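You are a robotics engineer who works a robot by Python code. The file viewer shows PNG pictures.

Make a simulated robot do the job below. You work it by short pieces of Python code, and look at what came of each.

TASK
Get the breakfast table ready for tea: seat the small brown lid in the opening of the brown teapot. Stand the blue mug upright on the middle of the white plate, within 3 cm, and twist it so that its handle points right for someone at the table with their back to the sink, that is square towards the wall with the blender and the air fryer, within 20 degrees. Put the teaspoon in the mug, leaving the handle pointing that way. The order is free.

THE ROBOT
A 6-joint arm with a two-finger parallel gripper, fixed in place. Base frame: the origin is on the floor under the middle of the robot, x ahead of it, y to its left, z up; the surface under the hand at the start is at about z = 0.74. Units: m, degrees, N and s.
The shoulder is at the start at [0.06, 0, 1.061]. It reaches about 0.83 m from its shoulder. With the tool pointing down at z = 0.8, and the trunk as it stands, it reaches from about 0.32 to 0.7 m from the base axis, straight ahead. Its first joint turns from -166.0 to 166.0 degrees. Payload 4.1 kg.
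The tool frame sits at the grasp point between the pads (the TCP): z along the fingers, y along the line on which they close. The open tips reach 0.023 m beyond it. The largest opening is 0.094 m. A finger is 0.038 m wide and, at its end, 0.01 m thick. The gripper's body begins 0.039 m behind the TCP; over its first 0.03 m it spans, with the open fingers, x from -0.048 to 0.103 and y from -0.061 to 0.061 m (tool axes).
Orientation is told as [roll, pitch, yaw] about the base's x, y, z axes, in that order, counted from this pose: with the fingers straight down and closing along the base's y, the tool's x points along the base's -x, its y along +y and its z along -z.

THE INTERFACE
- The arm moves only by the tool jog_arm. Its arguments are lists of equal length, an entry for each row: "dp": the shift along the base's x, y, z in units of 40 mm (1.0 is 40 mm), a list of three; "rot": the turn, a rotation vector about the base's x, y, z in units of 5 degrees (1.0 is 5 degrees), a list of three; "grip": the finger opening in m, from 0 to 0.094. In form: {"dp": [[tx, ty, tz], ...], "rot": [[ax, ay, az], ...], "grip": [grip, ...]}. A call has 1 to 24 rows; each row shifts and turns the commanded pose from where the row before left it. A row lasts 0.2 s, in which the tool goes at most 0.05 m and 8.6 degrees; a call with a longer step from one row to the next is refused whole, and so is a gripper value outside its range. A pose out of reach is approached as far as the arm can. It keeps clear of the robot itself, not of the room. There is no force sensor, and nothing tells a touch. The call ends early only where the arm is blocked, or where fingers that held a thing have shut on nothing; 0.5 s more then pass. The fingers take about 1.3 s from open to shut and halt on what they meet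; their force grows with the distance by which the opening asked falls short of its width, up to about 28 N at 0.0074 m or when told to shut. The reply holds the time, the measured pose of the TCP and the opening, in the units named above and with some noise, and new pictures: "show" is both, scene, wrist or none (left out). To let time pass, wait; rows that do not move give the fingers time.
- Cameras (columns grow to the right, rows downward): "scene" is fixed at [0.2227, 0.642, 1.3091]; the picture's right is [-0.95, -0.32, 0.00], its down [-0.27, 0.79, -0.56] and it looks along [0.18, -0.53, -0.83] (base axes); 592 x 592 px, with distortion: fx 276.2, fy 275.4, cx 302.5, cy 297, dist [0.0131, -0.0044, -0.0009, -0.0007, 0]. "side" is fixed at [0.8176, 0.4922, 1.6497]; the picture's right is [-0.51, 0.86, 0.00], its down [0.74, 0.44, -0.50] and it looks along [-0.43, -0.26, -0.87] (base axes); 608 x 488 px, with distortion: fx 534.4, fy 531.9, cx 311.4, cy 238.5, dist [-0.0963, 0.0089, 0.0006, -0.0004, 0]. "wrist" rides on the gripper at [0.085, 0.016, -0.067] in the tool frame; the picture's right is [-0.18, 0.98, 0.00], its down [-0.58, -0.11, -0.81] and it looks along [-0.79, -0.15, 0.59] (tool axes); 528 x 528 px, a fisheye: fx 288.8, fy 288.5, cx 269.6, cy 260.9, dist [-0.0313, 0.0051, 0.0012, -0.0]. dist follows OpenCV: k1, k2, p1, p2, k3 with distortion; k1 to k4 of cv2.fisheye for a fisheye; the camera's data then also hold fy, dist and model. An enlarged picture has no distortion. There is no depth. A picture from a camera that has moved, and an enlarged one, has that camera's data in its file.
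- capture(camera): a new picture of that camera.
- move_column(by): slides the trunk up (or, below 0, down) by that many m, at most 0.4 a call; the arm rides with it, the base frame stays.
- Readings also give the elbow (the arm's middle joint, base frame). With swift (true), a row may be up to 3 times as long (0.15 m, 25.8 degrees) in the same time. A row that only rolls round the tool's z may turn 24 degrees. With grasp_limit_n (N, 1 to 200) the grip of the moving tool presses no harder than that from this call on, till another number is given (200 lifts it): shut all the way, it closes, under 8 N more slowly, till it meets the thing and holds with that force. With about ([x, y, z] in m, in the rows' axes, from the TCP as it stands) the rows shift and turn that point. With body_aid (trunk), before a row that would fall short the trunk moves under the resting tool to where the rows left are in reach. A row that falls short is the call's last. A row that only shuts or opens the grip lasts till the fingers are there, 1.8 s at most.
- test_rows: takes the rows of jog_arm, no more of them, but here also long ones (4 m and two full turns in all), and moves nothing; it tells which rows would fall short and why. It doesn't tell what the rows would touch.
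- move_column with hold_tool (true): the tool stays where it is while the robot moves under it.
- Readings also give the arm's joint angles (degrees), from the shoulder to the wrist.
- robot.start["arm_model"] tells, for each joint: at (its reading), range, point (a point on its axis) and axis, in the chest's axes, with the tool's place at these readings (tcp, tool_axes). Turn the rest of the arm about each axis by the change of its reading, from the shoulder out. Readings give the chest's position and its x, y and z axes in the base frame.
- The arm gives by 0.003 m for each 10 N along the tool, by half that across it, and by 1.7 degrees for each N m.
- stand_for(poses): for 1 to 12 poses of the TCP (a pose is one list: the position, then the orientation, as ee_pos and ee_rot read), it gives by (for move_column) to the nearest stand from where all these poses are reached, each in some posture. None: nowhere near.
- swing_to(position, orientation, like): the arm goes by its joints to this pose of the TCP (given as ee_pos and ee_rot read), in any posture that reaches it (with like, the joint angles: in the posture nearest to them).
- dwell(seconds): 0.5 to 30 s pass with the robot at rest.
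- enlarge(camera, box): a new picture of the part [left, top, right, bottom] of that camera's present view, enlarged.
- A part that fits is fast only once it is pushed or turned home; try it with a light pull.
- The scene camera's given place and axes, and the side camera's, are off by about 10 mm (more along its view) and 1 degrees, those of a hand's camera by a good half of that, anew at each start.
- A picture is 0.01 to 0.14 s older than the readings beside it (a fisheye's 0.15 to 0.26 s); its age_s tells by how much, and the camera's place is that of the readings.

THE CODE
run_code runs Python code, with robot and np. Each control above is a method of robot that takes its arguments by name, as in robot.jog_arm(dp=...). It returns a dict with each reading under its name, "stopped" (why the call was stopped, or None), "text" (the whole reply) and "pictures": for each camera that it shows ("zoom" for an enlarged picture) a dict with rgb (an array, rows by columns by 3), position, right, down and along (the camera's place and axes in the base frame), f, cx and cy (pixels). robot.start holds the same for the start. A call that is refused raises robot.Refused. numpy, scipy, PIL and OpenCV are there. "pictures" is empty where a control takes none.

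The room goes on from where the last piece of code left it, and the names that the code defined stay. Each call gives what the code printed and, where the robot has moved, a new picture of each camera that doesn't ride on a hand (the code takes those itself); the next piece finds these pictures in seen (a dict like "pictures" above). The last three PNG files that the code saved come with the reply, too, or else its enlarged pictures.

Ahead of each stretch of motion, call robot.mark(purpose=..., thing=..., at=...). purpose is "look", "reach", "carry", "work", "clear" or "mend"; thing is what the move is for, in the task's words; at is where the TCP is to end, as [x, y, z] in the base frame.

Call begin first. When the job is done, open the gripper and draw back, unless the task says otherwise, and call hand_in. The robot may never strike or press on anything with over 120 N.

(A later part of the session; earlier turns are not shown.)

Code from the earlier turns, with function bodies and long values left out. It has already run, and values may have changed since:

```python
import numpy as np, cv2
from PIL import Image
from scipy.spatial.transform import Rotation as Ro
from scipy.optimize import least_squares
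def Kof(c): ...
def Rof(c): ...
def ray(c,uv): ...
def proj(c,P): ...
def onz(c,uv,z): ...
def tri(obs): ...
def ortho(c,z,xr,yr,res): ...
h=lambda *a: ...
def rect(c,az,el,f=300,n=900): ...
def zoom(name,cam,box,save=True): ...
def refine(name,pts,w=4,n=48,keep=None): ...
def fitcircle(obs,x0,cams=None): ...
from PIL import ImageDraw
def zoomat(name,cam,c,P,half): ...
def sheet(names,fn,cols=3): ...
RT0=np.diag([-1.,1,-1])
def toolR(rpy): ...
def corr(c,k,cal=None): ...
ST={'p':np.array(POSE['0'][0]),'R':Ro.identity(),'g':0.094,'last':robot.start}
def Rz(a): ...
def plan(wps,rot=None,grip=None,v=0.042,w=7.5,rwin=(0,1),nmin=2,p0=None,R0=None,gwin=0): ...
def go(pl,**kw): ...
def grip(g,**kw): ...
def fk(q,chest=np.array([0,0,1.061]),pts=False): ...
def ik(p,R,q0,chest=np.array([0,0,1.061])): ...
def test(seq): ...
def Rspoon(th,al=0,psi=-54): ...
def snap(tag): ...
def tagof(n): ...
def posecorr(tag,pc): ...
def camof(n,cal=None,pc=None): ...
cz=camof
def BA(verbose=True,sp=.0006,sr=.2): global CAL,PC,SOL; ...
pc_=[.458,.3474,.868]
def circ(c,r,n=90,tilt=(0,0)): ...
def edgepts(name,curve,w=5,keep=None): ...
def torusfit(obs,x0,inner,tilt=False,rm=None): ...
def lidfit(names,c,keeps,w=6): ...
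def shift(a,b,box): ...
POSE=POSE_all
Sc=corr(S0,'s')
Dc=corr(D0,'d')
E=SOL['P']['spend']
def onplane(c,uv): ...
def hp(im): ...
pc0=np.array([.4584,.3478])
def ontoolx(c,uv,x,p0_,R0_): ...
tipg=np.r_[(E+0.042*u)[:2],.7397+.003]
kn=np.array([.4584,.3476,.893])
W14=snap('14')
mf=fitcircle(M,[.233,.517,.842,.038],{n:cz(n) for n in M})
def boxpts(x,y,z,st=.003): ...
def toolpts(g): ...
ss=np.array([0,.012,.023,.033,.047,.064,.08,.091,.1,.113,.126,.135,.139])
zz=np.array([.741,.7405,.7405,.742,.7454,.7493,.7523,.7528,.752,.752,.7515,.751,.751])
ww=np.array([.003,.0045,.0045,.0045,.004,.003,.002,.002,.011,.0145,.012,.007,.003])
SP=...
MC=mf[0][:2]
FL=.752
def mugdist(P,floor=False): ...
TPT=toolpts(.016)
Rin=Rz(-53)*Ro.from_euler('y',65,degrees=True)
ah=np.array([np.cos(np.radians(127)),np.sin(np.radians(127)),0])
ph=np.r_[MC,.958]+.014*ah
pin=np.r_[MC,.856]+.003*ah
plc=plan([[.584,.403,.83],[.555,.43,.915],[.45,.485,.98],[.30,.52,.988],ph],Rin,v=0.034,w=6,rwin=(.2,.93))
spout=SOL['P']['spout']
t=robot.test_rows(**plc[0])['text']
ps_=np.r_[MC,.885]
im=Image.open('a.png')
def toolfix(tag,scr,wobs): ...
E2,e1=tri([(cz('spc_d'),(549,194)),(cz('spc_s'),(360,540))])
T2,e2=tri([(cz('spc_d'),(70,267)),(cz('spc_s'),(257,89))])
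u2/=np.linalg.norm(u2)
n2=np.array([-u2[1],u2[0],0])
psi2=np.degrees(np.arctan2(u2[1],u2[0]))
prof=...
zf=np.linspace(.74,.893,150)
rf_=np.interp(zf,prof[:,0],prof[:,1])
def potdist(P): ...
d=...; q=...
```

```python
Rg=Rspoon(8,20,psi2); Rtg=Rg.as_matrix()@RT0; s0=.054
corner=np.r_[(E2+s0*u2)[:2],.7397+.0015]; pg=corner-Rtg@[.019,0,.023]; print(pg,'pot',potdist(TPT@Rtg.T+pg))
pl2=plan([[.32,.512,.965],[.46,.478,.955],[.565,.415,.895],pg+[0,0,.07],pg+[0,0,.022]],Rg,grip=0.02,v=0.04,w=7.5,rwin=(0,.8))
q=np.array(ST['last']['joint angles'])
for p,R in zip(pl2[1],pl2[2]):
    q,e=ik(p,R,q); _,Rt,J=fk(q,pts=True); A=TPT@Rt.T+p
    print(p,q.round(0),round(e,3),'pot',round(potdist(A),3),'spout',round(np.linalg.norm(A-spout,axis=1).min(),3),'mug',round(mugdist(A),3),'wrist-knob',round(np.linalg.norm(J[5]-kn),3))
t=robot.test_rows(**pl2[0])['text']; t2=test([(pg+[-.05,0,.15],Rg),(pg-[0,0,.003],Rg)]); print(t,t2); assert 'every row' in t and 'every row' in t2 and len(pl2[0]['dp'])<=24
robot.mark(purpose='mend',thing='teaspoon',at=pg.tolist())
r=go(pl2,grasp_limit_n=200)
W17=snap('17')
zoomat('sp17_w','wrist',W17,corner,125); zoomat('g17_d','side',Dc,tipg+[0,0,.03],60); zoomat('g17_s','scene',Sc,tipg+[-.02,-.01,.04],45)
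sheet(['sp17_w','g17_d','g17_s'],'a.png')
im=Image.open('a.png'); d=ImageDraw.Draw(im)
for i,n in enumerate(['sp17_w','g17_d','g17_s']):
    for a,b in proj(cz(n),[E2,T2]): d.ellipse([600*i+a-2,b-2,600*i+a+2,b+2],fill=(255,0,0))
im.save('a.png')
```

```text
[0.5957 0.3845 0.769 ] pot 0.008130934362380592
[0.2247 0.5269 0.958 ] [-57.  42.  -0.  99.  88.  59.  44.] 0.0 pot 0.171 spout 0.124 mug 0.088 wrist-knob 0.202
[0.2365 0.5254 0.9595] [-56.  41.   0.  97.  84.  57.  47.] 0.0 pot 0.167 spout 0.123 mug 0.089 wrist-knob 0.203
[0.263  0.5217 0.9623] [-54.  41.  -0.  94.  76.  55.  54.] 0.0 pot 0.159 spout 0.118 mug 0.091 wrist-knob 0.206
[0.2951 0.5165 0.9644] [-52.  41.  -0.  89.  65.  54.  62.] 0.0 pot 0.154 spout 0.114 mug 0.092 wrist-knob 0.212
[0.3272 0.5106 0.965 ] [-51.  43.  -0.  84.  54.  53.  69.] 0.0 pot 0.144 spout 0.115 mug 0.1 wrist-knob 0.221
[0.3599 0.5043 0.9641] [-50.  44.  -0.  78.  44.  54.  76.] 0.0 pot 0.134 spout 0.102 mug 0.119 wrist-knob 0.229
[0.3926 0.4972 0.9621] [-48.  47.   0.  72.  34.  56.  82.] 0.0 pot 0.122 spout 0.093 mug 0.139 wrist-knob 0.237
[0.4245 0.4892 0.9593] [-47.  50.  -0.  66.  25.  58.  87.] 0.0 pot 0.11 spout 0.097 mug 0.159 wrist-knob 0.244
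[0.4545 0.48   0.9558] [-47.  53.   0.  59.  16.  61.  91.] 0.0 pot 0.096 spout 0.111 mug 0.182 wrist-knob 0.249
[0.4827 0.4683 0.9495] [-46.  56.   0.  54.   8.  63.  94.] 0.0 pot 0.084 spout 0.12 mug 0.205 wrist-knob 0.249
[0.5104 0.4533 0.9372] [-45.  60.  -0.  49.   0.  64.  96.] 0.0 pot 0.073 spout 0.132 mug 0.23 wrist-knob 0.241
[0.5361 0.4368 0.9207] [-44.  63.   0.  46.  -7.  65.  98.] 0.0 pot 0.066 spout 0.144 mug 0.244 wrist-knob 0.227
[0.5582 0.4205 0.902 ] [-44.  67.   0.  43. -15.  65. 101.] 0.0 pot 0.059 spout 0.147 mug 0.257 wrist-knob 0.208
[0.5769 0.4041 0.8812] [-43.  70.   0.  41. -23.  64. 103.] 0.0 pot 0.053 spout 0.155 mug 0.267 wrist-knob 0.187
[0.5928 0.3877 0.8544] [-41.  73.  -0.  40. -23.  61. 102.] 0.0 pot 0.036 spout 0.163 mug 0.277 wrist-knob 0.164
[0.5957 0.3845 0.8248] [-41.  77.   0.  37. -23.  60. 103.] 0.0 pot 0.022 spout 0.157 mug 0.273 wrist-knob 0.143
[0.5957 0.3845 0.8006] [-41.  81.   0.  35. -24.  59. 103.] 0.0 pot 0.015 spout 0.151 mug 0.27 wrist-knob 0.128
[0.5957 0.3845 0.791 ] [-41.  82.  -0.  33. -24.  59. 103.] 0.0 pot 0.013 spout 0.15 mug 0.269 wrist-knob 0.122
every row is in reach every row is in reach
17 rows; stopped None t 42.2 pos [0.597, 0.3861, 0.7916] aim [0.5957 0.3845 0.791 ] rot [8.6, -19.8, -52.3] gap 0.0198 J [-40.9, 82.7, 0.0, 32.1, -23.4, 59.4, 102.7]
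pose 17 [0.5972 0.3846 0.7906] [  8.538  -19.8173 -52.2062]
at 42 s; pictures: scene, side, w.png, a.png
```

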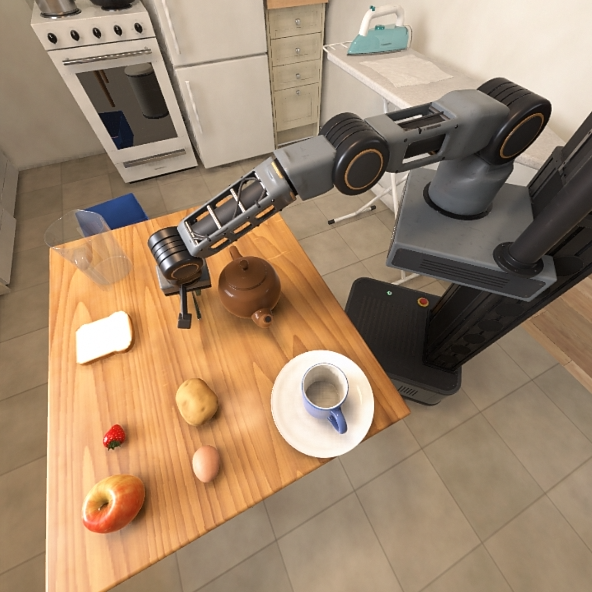

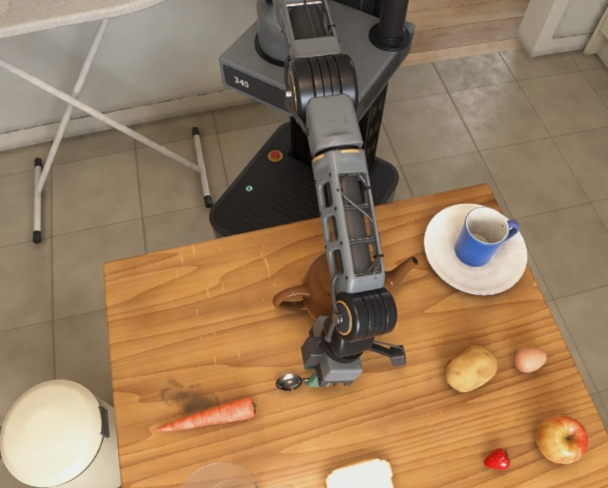

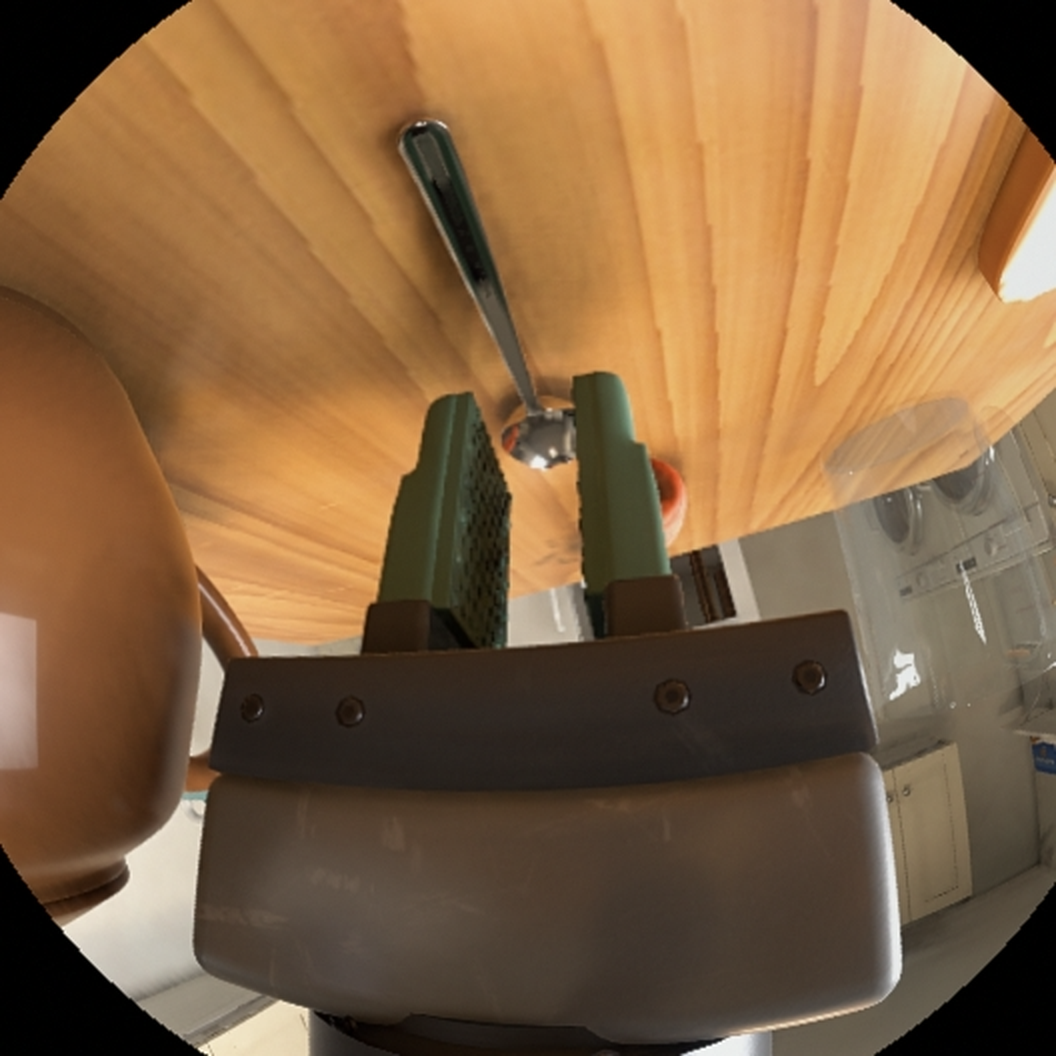

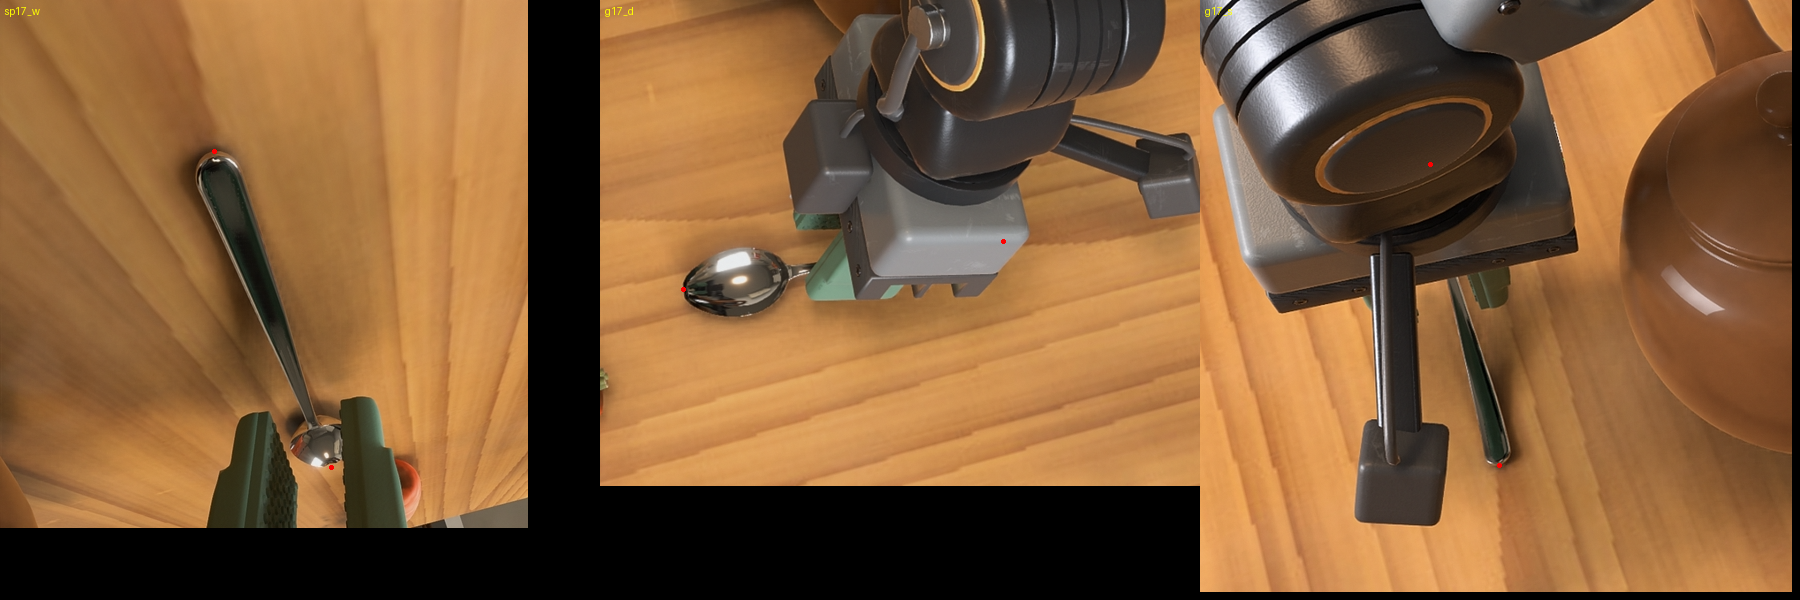

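```python
pf,e=toolfix('17',[('g17_s',(100,302),lambda t:[t[3],t[4],t[6]]),('g17_s',(299,260),lambda t:[t[3],-t[5],t[6]]),('g17_d',(250,226),lambda t:[-t[3],t[5],t[6]]),('g17_d',(258,271),lambda t:[-t[3],t[4],t[6]])],[('sp17_w',(214,152),E2),('sp17_w',(326,466),T2)])
off=pf-ST['p']; print(pf,e,off); assert np.abs(off).max()<.003
r=go(plan([pg-off*[.6,.6,1]],grip=0.016,v=0.008))
W18=snap('18')
zoomat('sp18_w','wrist',W18,corner,80); zoomat('g18_d','side',Dc,tipg+[0,0,.03],60); zoomat('g18_s','scene',Sc,tipg+[-.02,-.01,.04],45)
sheet(['sp18_w','g18_d','g18_s'],'w.png'); print(fk(r['joint angles'])[0])
print('spoon',shift('g17_d','g18_d',(75,240,190,325)),'pot',shift('g17_s','g18_s',(450,250,530,330)))
```

```text
[0.5972 0.3862 0.7918] 1.4715845769566194 [0.0015 0.0017 0.0007]
5 rows; stopped None t 43.4 pos [0.596, 0.3833, 0.7695] aim [0.5948 0.3835 0.7683] rot [8.7, -19.8, -52.3] gap 0.016 J [-40.9, 85.1, 0.0, 31.2, -23.8, 58.0, 103.4]
pose 18 [0.5946 0.3833 0.7696] [  8.7029 -19.7425 -52.3242]
[0.5951 0.3832 0.7702]
spoon (0, 0, 0.99) pot (0, 0, 0.99)
at 43 s; pictures: scene, side, w.png
```

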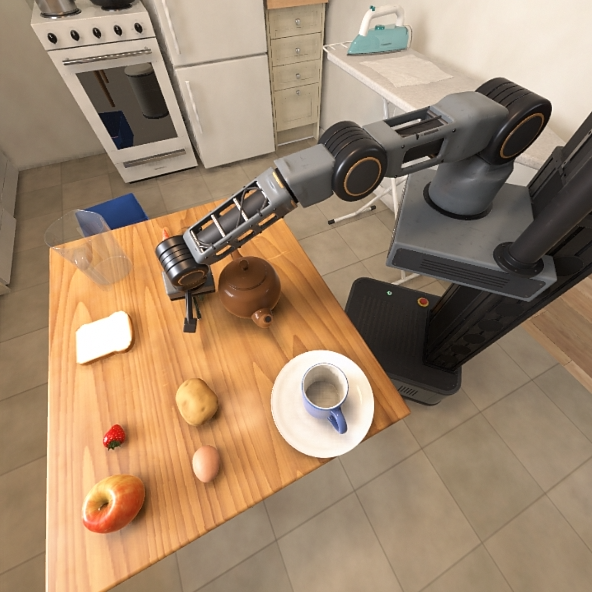

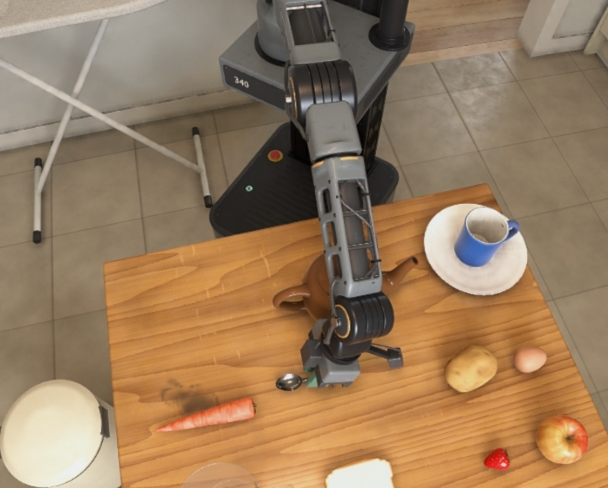

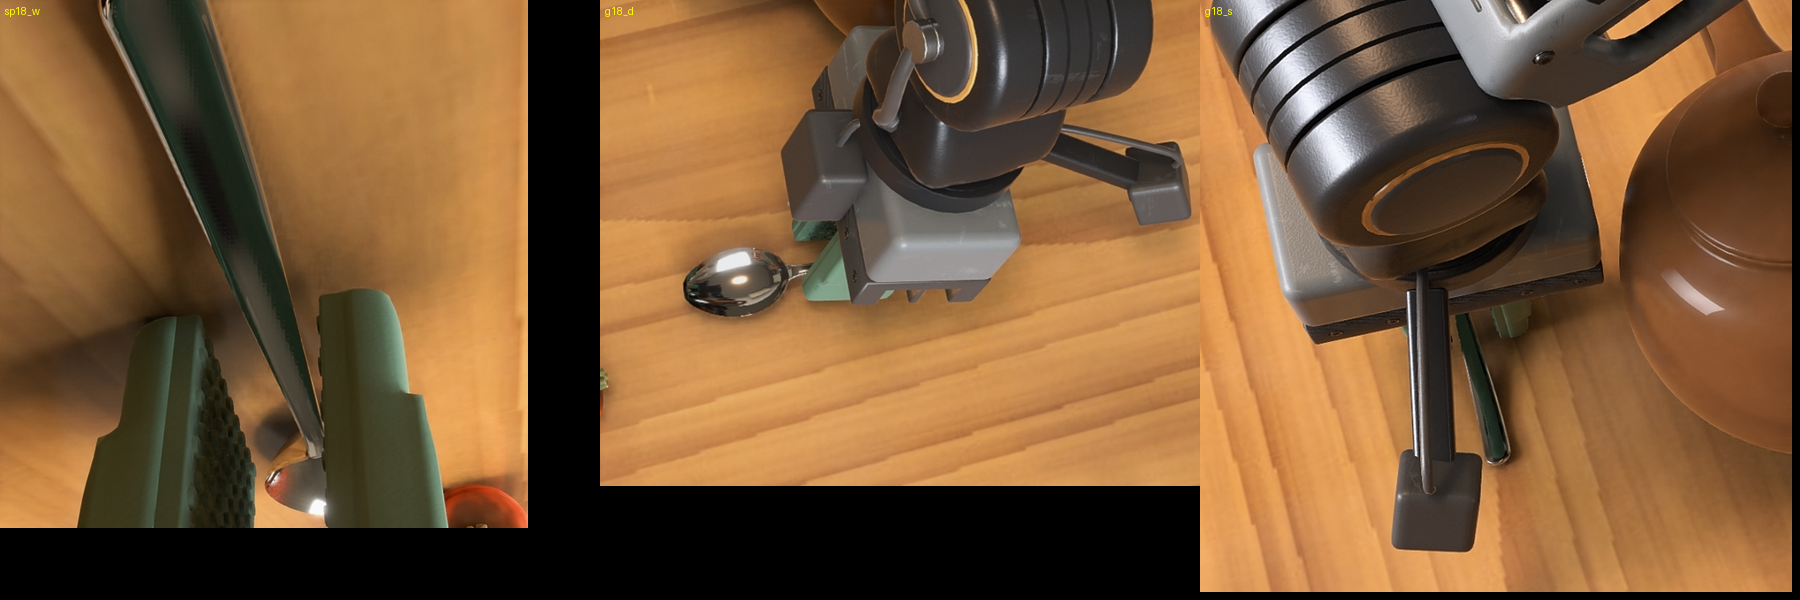

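```python
r=grip(0.0)
W19=snap('19')
zoomat('sp19_w','wrist',W18,corner,80); zoomat('g19_d','side',Dc,tipg+[0,0,.03],60); zoomat('g19_s','scene',Sc,tipg+[-.02,-.01,.04],45)
sheet(['sp19_w','g19_d','g19_s'],'a.png'); print(fk(r['joint angles'])[0])
```

```text
stopped None t 44.2 pos [0.5949, 0.3836, 0.7703] rot [8.7, -19.6, -52.3] gap 0.0056
pose 19 [0.5951 0.3822 0.7703] [  8.682  -19.813  -52.3102]
[0.5952 0.3834 0.7703]
at 44 s; pictures: scene, side, w.png, a.png
```

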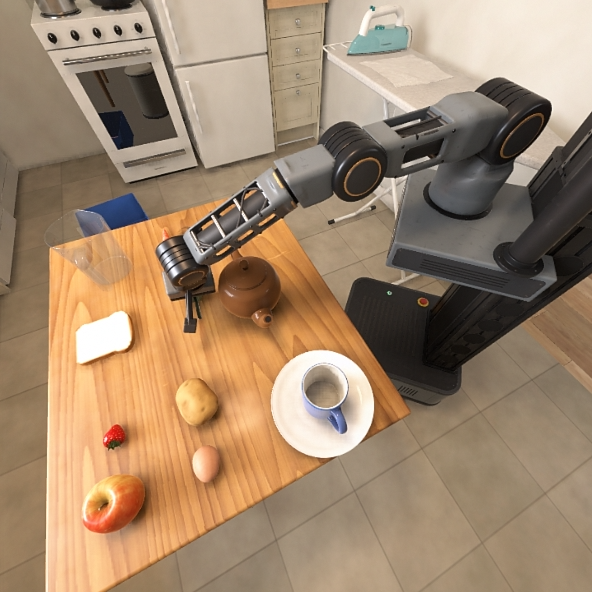

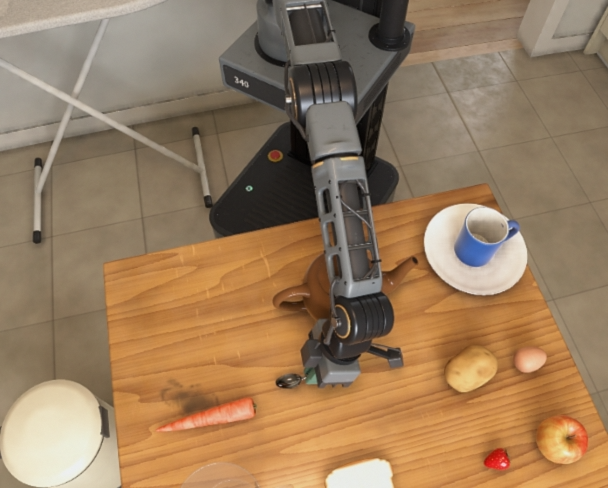

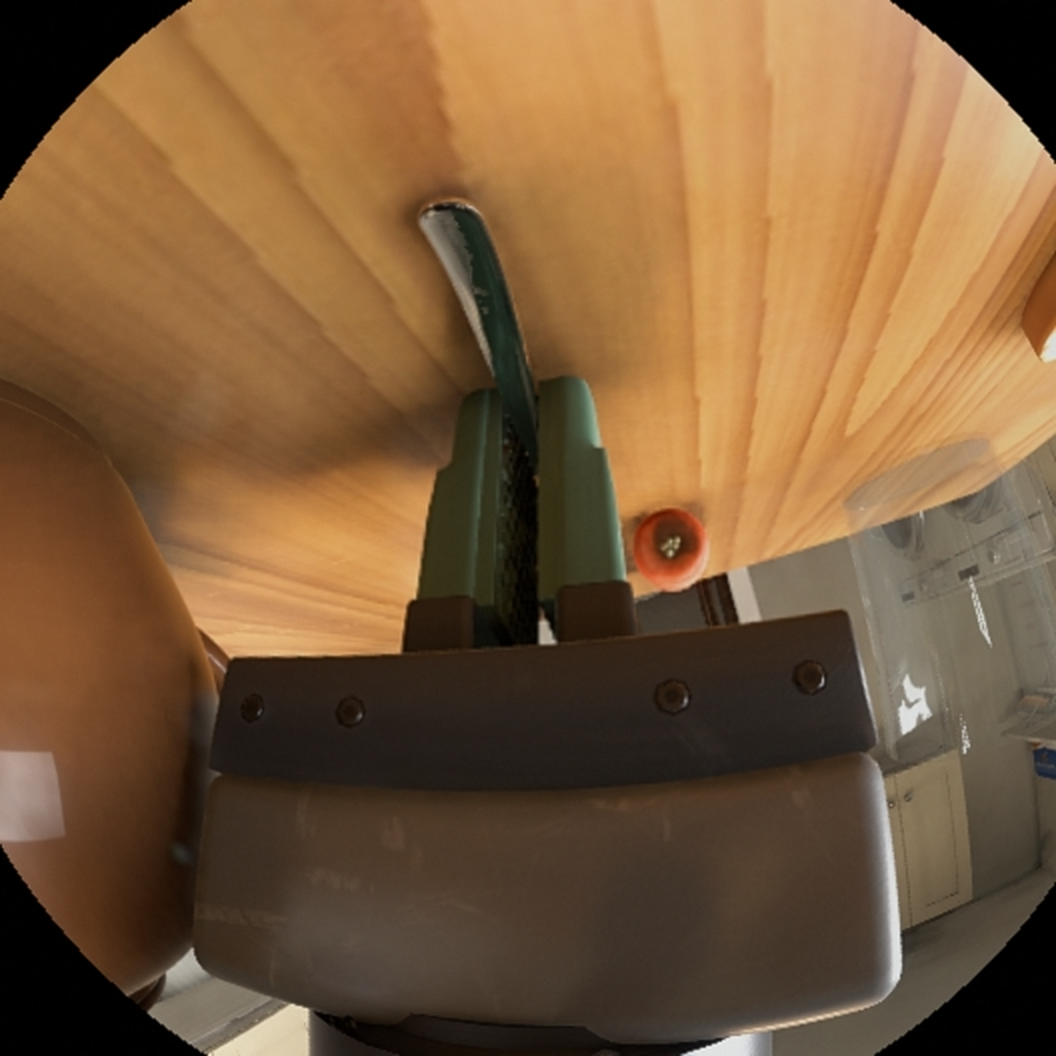

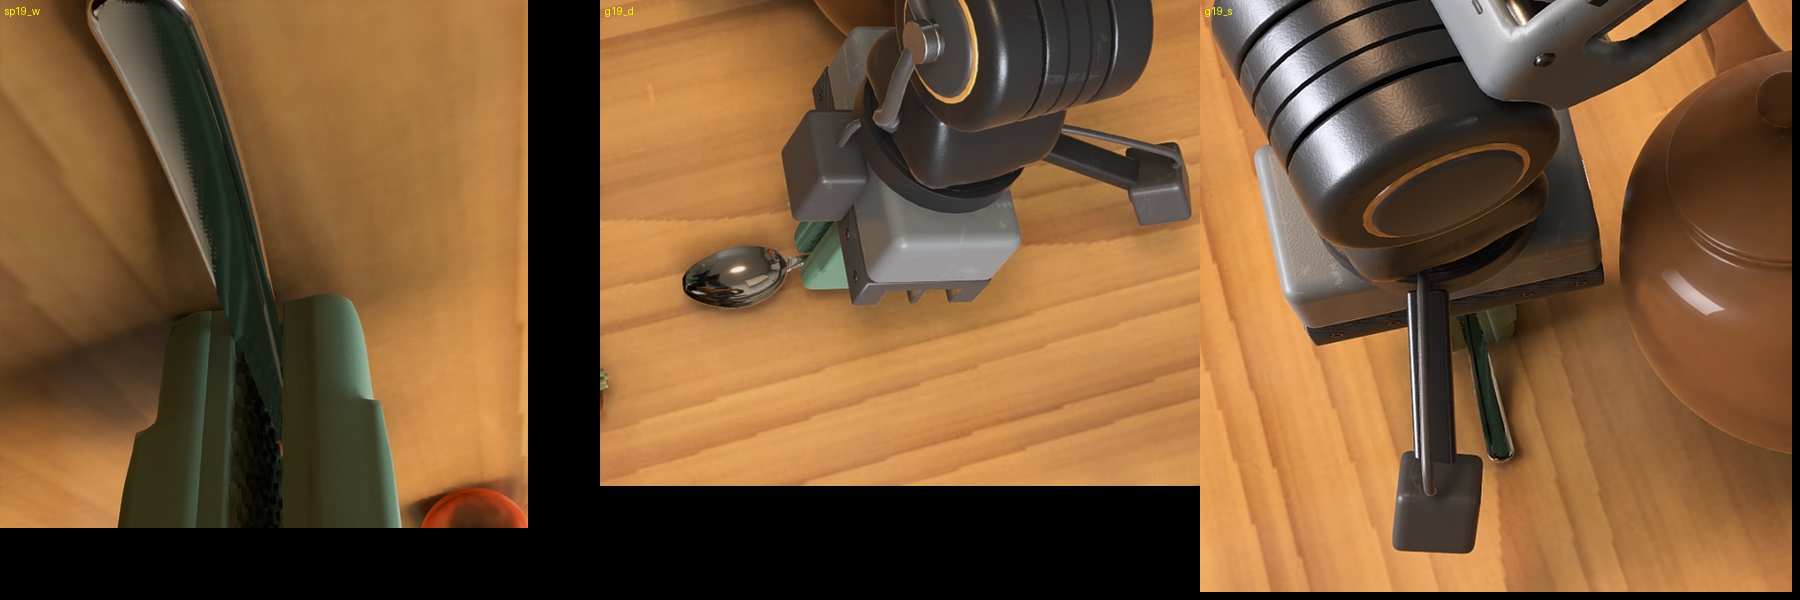

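```python
robot.mark(purpose='carry',thing='teaspoon',at=[.232,.517,.845])
r=go(plan([ST['p']+[.001,.001,.028]],v=0.009))
W20=snap('20')
zoomat('sp20_w','wrist',W18,corner,125); zoomat('g20_d','side',Dc,tipg+[0,0,.03],60); zoomat('g20_s','scene',Sc,tipg+[-.02,-.01,.04],45)
sheet(['sp20_w','g20_d','g20_s'],'a.png')
```

```text
5 rows; stopped None t 45.5 pos [0.5966, 0.3855, 0.7955] aim [0.5958 0.3845 0.7963] rot [8.5, -19.8, -52.2] gap 0.0055 J [-40.9, 81.0, 0.0, 34.7, -23.6, 58.6, 103.1]
pose 20 [0.5943 0.385  0.7964] [  8.5475 -19.7946 -52.2446]
at 46 s; pictures: scene, side, w.png, a.png
```

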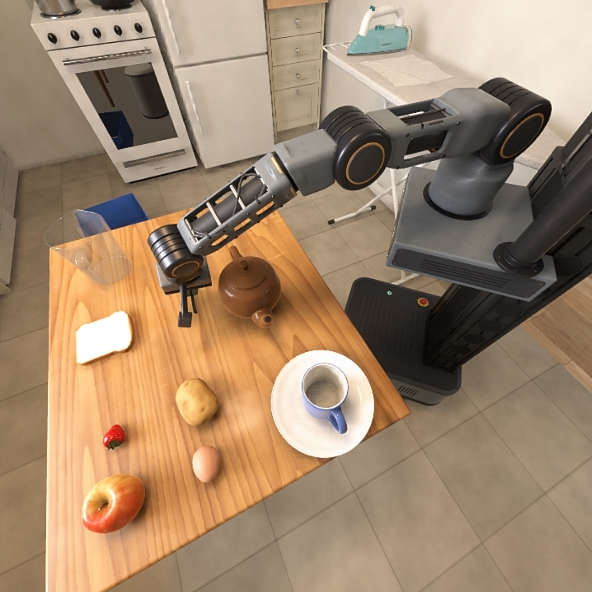

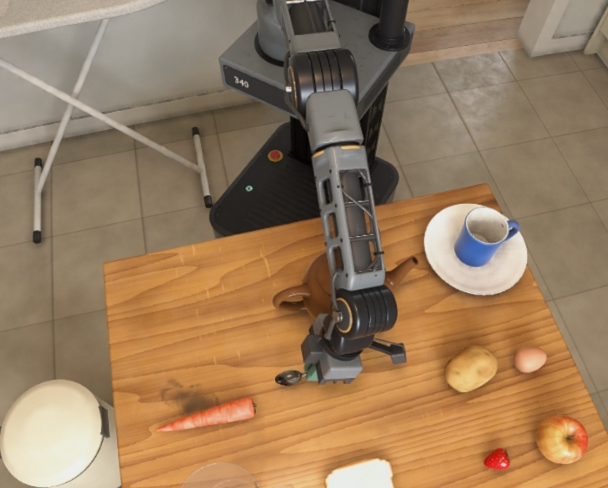

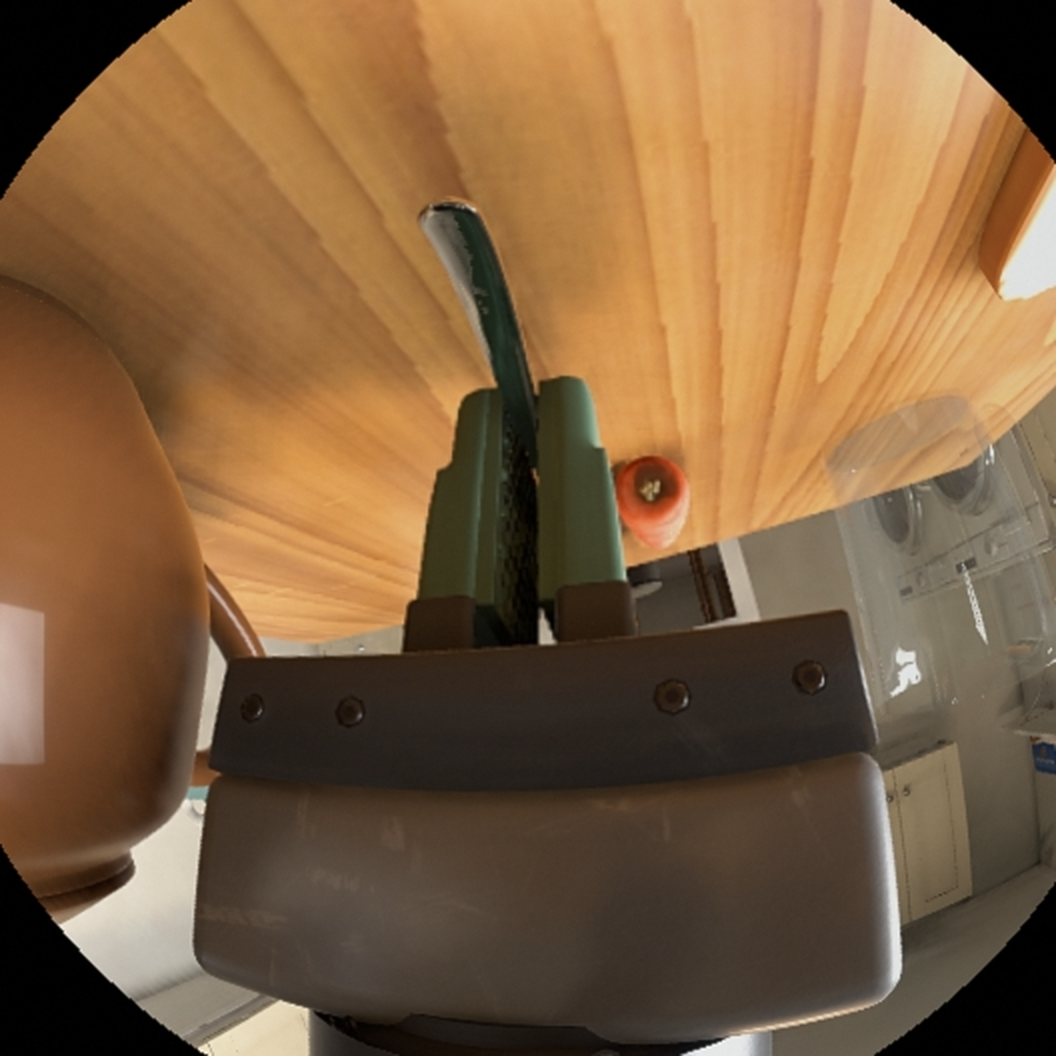

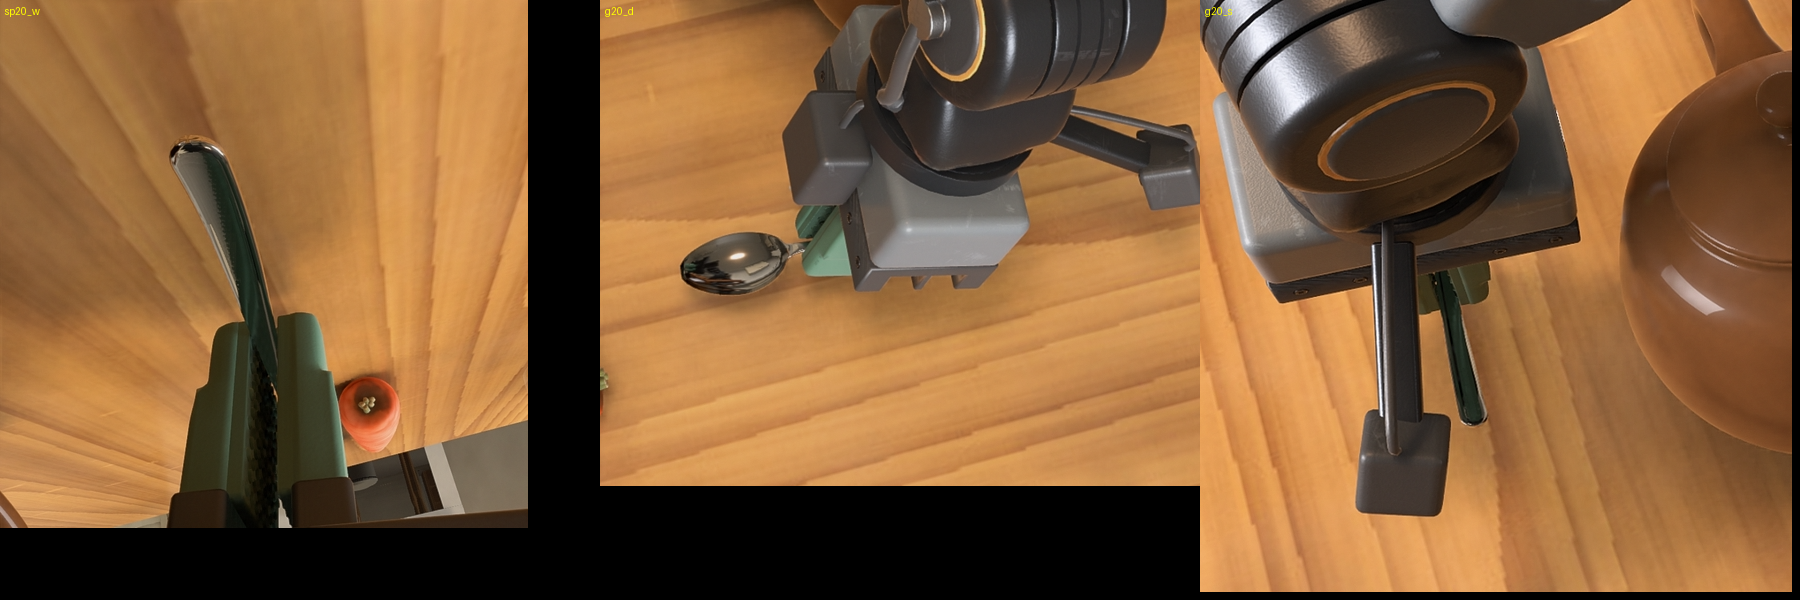

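```python
pG=np.array([.5952,.3832,.7703]); RG=POSE['19'][1]
Wp=np.vstack([np.c_[(E2[:2]+ss[:,None]*u2[:2]+k*ww[:,None]*n2[:2]),zz+.001] for k in(-1,0,1)]+[[np.r_[E2[:2]+s*u2[:2],z]] for s,z in((.113,.741),(.128,.744),(.1,.745))])
SP=(Wp-pG)@RG; SP[:,1]-=SP[13+4,1]; print(SP[13:26])
en=tri([(cz('sp20_w'),(192,138)),(cz('g20_s'),(276,424))]); print('end in tool',(en[0]-POSE['20'][0])@POSE['20'][1],en[1])
TPT=toolpts(.014); ah=np.array([np.cos(np.radians(130)),np.sin(np.radians(130)),0])
for phi in (35,40,45,50,55,60):
    R=Rz(-50)*Ro.from_euler('y',phi,degrees=True); Rt=R.as_matrix()@RT0; A=TPT@Rt.T;B=SP@Rt.T; best=None
    for a in np.arange(-.03,.03,.001):
        for z in np.arange(.82,.90,.001):
            p=np.r_[MC,z]+a*ah
            if best and z>=best[1]: break
            if mugdist(B+p)>.001 and np.linalg.norm((B+p)[12,:2]-MC)<.034 and mugdist(A+p)>.004: best=(a,z,(B+p)[:,2].min()-FL,(B[25]+a*ah)@ah);break
    print(phi,np.round(best,4) if best else None)
```

```text
[[ 0.0706 -0.0006  0.0049]
 [ 0.0595 -0.0007  0.0094]
 [ 0.0492 -0.0007  0.0132]
 [ 0.0392 -0.0005  0.0152]
 [ 0.0249  0.      0.0169]
 [ 0.0076  0.0005  0.0191]
 [-0.0084  0.0009  0.0217]
 [-0.0189  0.001   0.025 ]
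 [-0.0271  0.0009  0.0289]
 [-0.0393  0.0009  0.0333]
 [-0.0514  0.0008  0.0382]
 [-0.0596  0.0007  0.0418]
 [-0.0634  0.0007  0.0432]]
end in tool [0.0685 0.0003 0.0041] [0.0004, 0.0004]
35 [-0.004   0.852   0.028  -0.0312]
40 [-0.003   0.852   0.026  -0.0238]
45 [-0.002   0.852   0.0245 -0.0163]
50 [ 0.      0.851   0.0225 -0.0077]
55 [ 0.001   0.852   0.0232 -0.    ]
60 [0.003  0.853  0.0244 0.0087]
at 46 s; pictures: none, as the robot has not moved
```

```python
Rin=Rz(-47)*Ro.from_euler('y',42,degrees=True); ah=np.array([np.cos(np.radians(133)),np.sin(np.radians(133)),0])
ph=np.r_[MC,.935]+.006*ah; pin=np.r_[MC,.851]-.0025*ah
plc=plan([[.592,.392,.85],[.555,.43,.92],[.45,.487,.962],[.30,.518,.968],ph],Rin,v=0.03,w=5,rwin=(.17,.93))
q=np.array(ST['last']['joint angles']); m=[]
for p,R in zip(plc[1],plc[2]):
    q,e=ik(p,R,q); _,Rt,J=fk(q,pts=True); AB=np.vstack([TPT,SP])@Rt.T+p
    m.append([e,potdist(AB),np.linalg.norm(AB-spout,axis=1).min(),mugdist(AB)])
m=np.array(m);print(m.T); assert m[:,1].min()>.01 and m[:,2].min()>.04 and m[:,3].min()>.015
t=robot.test_rows(**plc[0])['text']; print(t); assert 'every row' in t and len(plc[0]['dp'])<=24
robot.mark(purpose='carry',thing='teaspoon',at=pin.tolist())
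r=go(plc)
W21=snap('21'); ps_=np.r_[MC,.875]
zoomat('sp21_w','wrist',W18,corner,125); zoomat('g21_d','side',Dc,ps_,65); zoomat('g21_s','scene',Sc,ps_,65)
sheet(['sp21_w','g21_d','g21_s'],'w.png')
im=Image.open('w.png'); d=ImageDraw.Draw(im)
for i,n in enumerate(['sp21_w','g21_d','g21_s']):
    for a,b in proj(cz(n),np.vstack([SP@POSE['21'][1].T+POSE['21'][0],circ(mf[0][:3],.038,24)])): d.ellipse([600*i+a-1,b-1,600*i+a+1,b+1],fill=(255,0,0))
im.save('w.png'); print(fk(r['joint angles'])[0])
```

```text
[[0.     0.     0.     0.     0.     0.     0.     0.     0.     0.     0.     0.     0.     0.     0.     0.     0.     0.     0.     0.     0.    ]
 [0.0142 0.0168 0.0239 0.0371 0.0544 0.0659 0.0728 0.0793 0.0777 0.0757 0.0748 0.0757 0.0814 0.0932 0.1105 0.1309 0.1524 0.1732 0.1768 0.1793 0.1803]
 [0.1511 0.1522 0.1557 0.1606 0.1601 0.1577 0.1538 0.1493 0.1401 0.1287 0.121  0.1098 0.091  0.0752 0.0678 0.0734 0.0894 0.1091 0.126  0.127  0.1282]
 [0.2693 0.2702 0.2718 0.2738 0.2724 0.2595 0.2456 0.2313 0.216  0.2012 0.1881 0.1723 0.153  0.1361 0.1174 0.0937 0.0716 0.0522 0.0334 0.0267 0.0276]]
every row is in reach
20 rows; stopped None t 49.9 pos [0.228, 0.5195, 0.9351] aim [0.2291 0.5201 0.935 ] rot [0.3, 42.1, -46.9] gap 0.0055 J [-60.1, 40.7, 0.0, 93.3, 58.4, 48.7, 65.6]
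pose 21 [0.2268 0.5178 0.9347] [  0.2661  41.9311 -46.8423]
[0.2281 0.5194 0.9349]
at 50 s; pictures: scene, side, w.png
```

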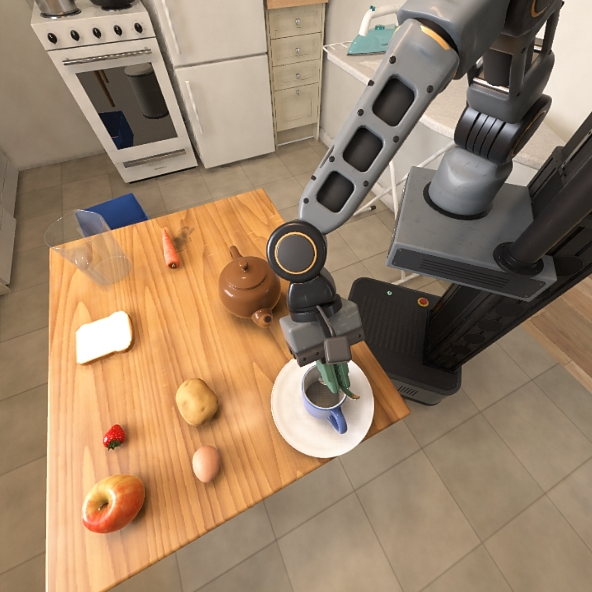

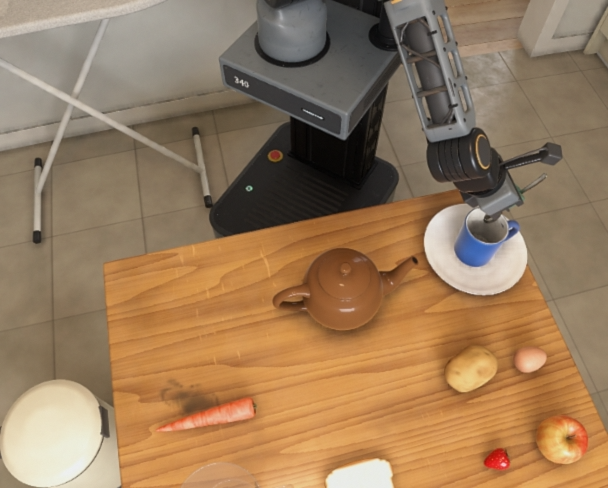

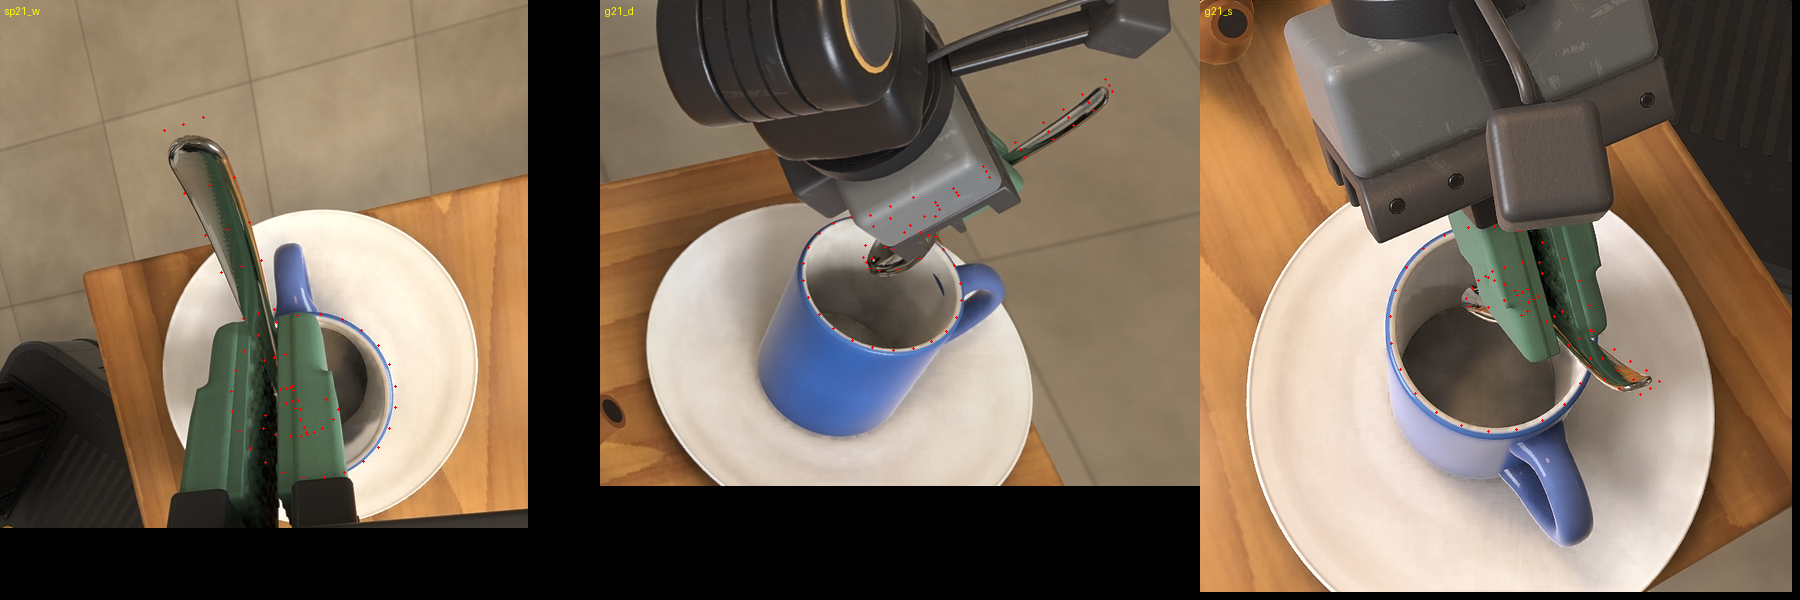

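```python
off=np.array([-.001,-.0007,0]); Rt=Rin.as_matrix()@RT0
pli=plan([np.r_[MC,.88]-.001*ah-off,pin-off],v=0.018)
cl=np.array([[mugdist(TPT@Rt.T+p+off),mugdist(SP@Rt.T+p+off)] for p in pli[1]]); print(cl.T); assert cl.min()>.003
r=go(pli)
W22=snap('22'); ps_=np.r_[MC,.84]
zoomat('sp22_w','wrist',W18,corner,125); zoomat('g22_d','side',Dc,ps_,55); zoomat('g22_s','scene',Sc,ps_,55)
sheet(['sp22_w','g22_d','g22_s'],'w.png')
im=Image.open('w.png'); d=ImageDraw.Draw(im)
for i,n in enumerate(['sp22_w','g22_d','g22_s']):
    for a,b in proj(cz(n),circ(mf[0][:3],.038,24)): d.ellipse([600*i+a-1,b-1,600*i+a+1,b+1],fill=(255,0,0))
im.save('w.png'); print(fk(r['joint angles'])[0],pin)
```

```text
[[0.0638 0.0583 0.046  0.0317 0.0201 0.0123 0.0065 0.004 ]
 [0.0275 0.0234 0.0181 0.0161 0.0145 0.0134 0.0129 0.0128]]
7 rows; stopped None t 51.8 pos [0.2358, 0.5128, 0.8509] aim [0.2359 0.5146 0.851 ] rot [0.2, 42.1, -46.9] gap 0.0055 J [-58.9, 51.0, 0.0, 91.9, 65.0, 45.2, 54.5]
pose 22 [0.2348 0.512  0.85  ] [  0.2543  42.0449 -46.9389]
[0.2365 0.5128 0.8511] [0.2349 0.5139 0.851 ]
at 52 s; pictures: scene, side, w.png
```

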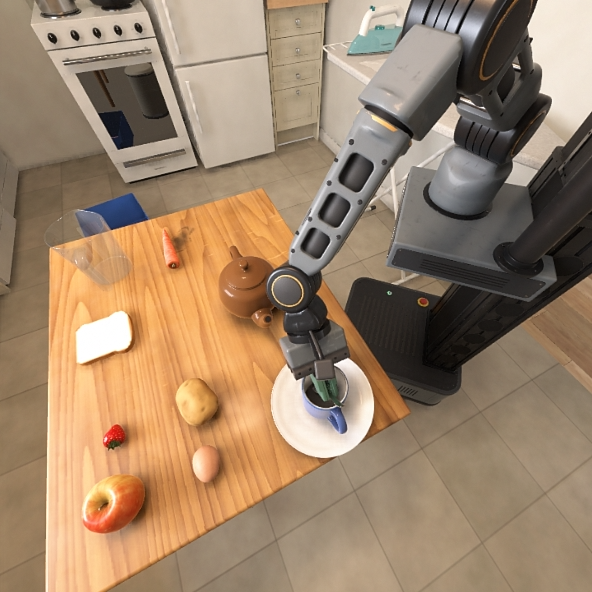

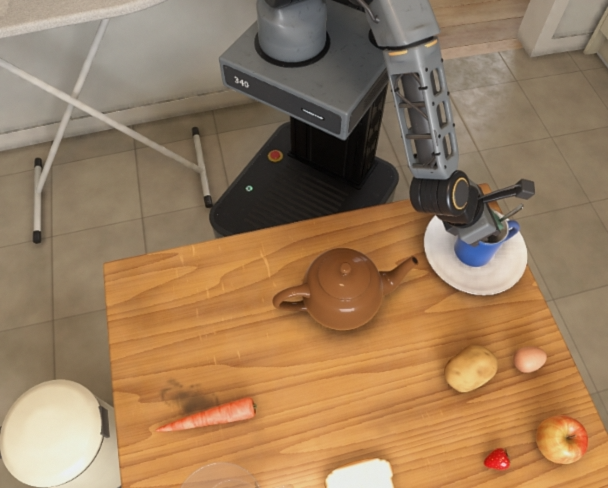

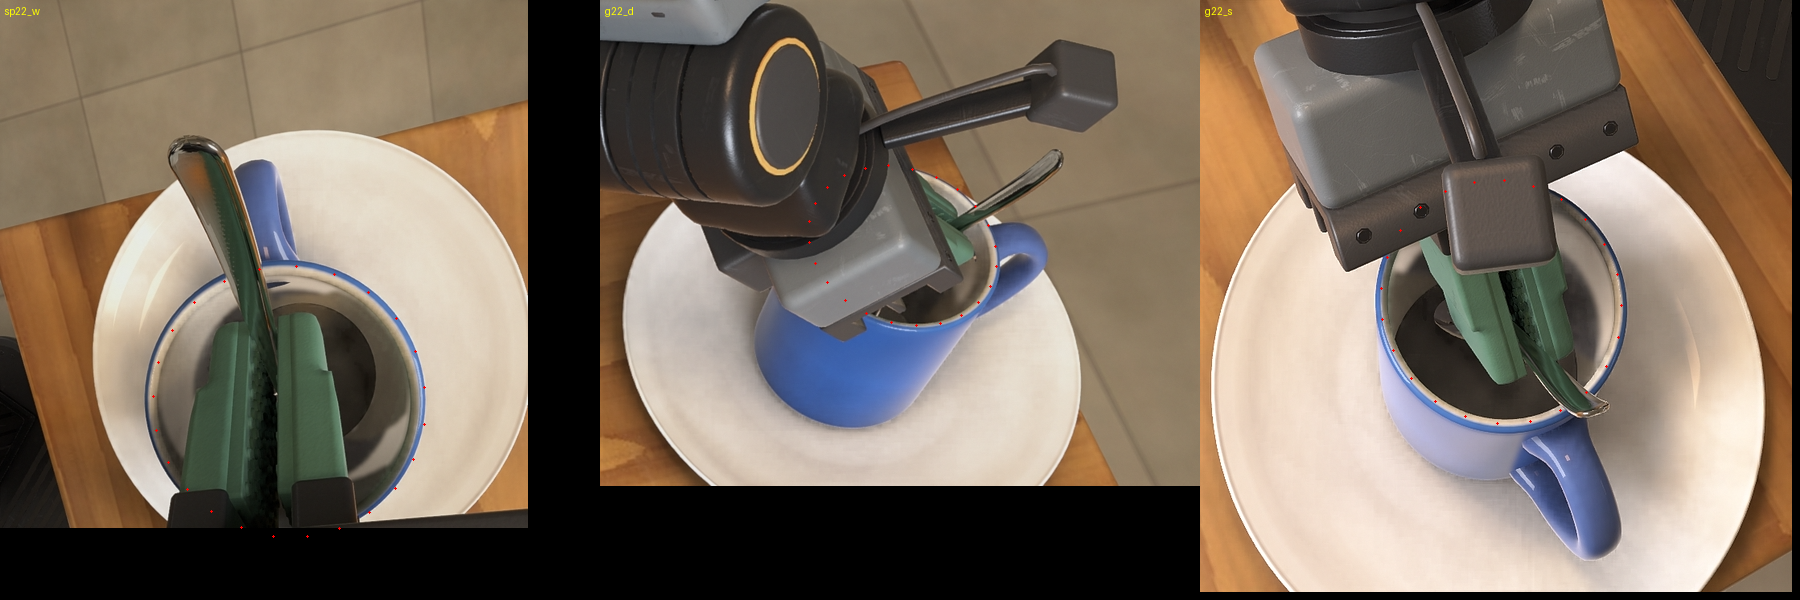

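```python
robot.mark(purpose='clear',thing='teaspoon',at=ST['p'].tolist())
r=grip(0.015)
W23=snap('23')
zoomat('sp23_w','wrist',W18,corner,125); zoomat('g23_d','side',Dc,ps_,55); zoomat('g23_s','scene',Sc,ps_,55)
sheet(['sp23_w','g23_d','g23_s'],'w.png')
```

```text
stopped None t 52.5 pos [0.2358, 0.5132, 0.8504] rot [0.2, 42.0, -46.9] gap 0.0154
pose 23 [0.2366 0.5125 0.8503] [  0.1888  42.0392 -46.854 ]
at 53 s; pictures: scene, side, w.png
```

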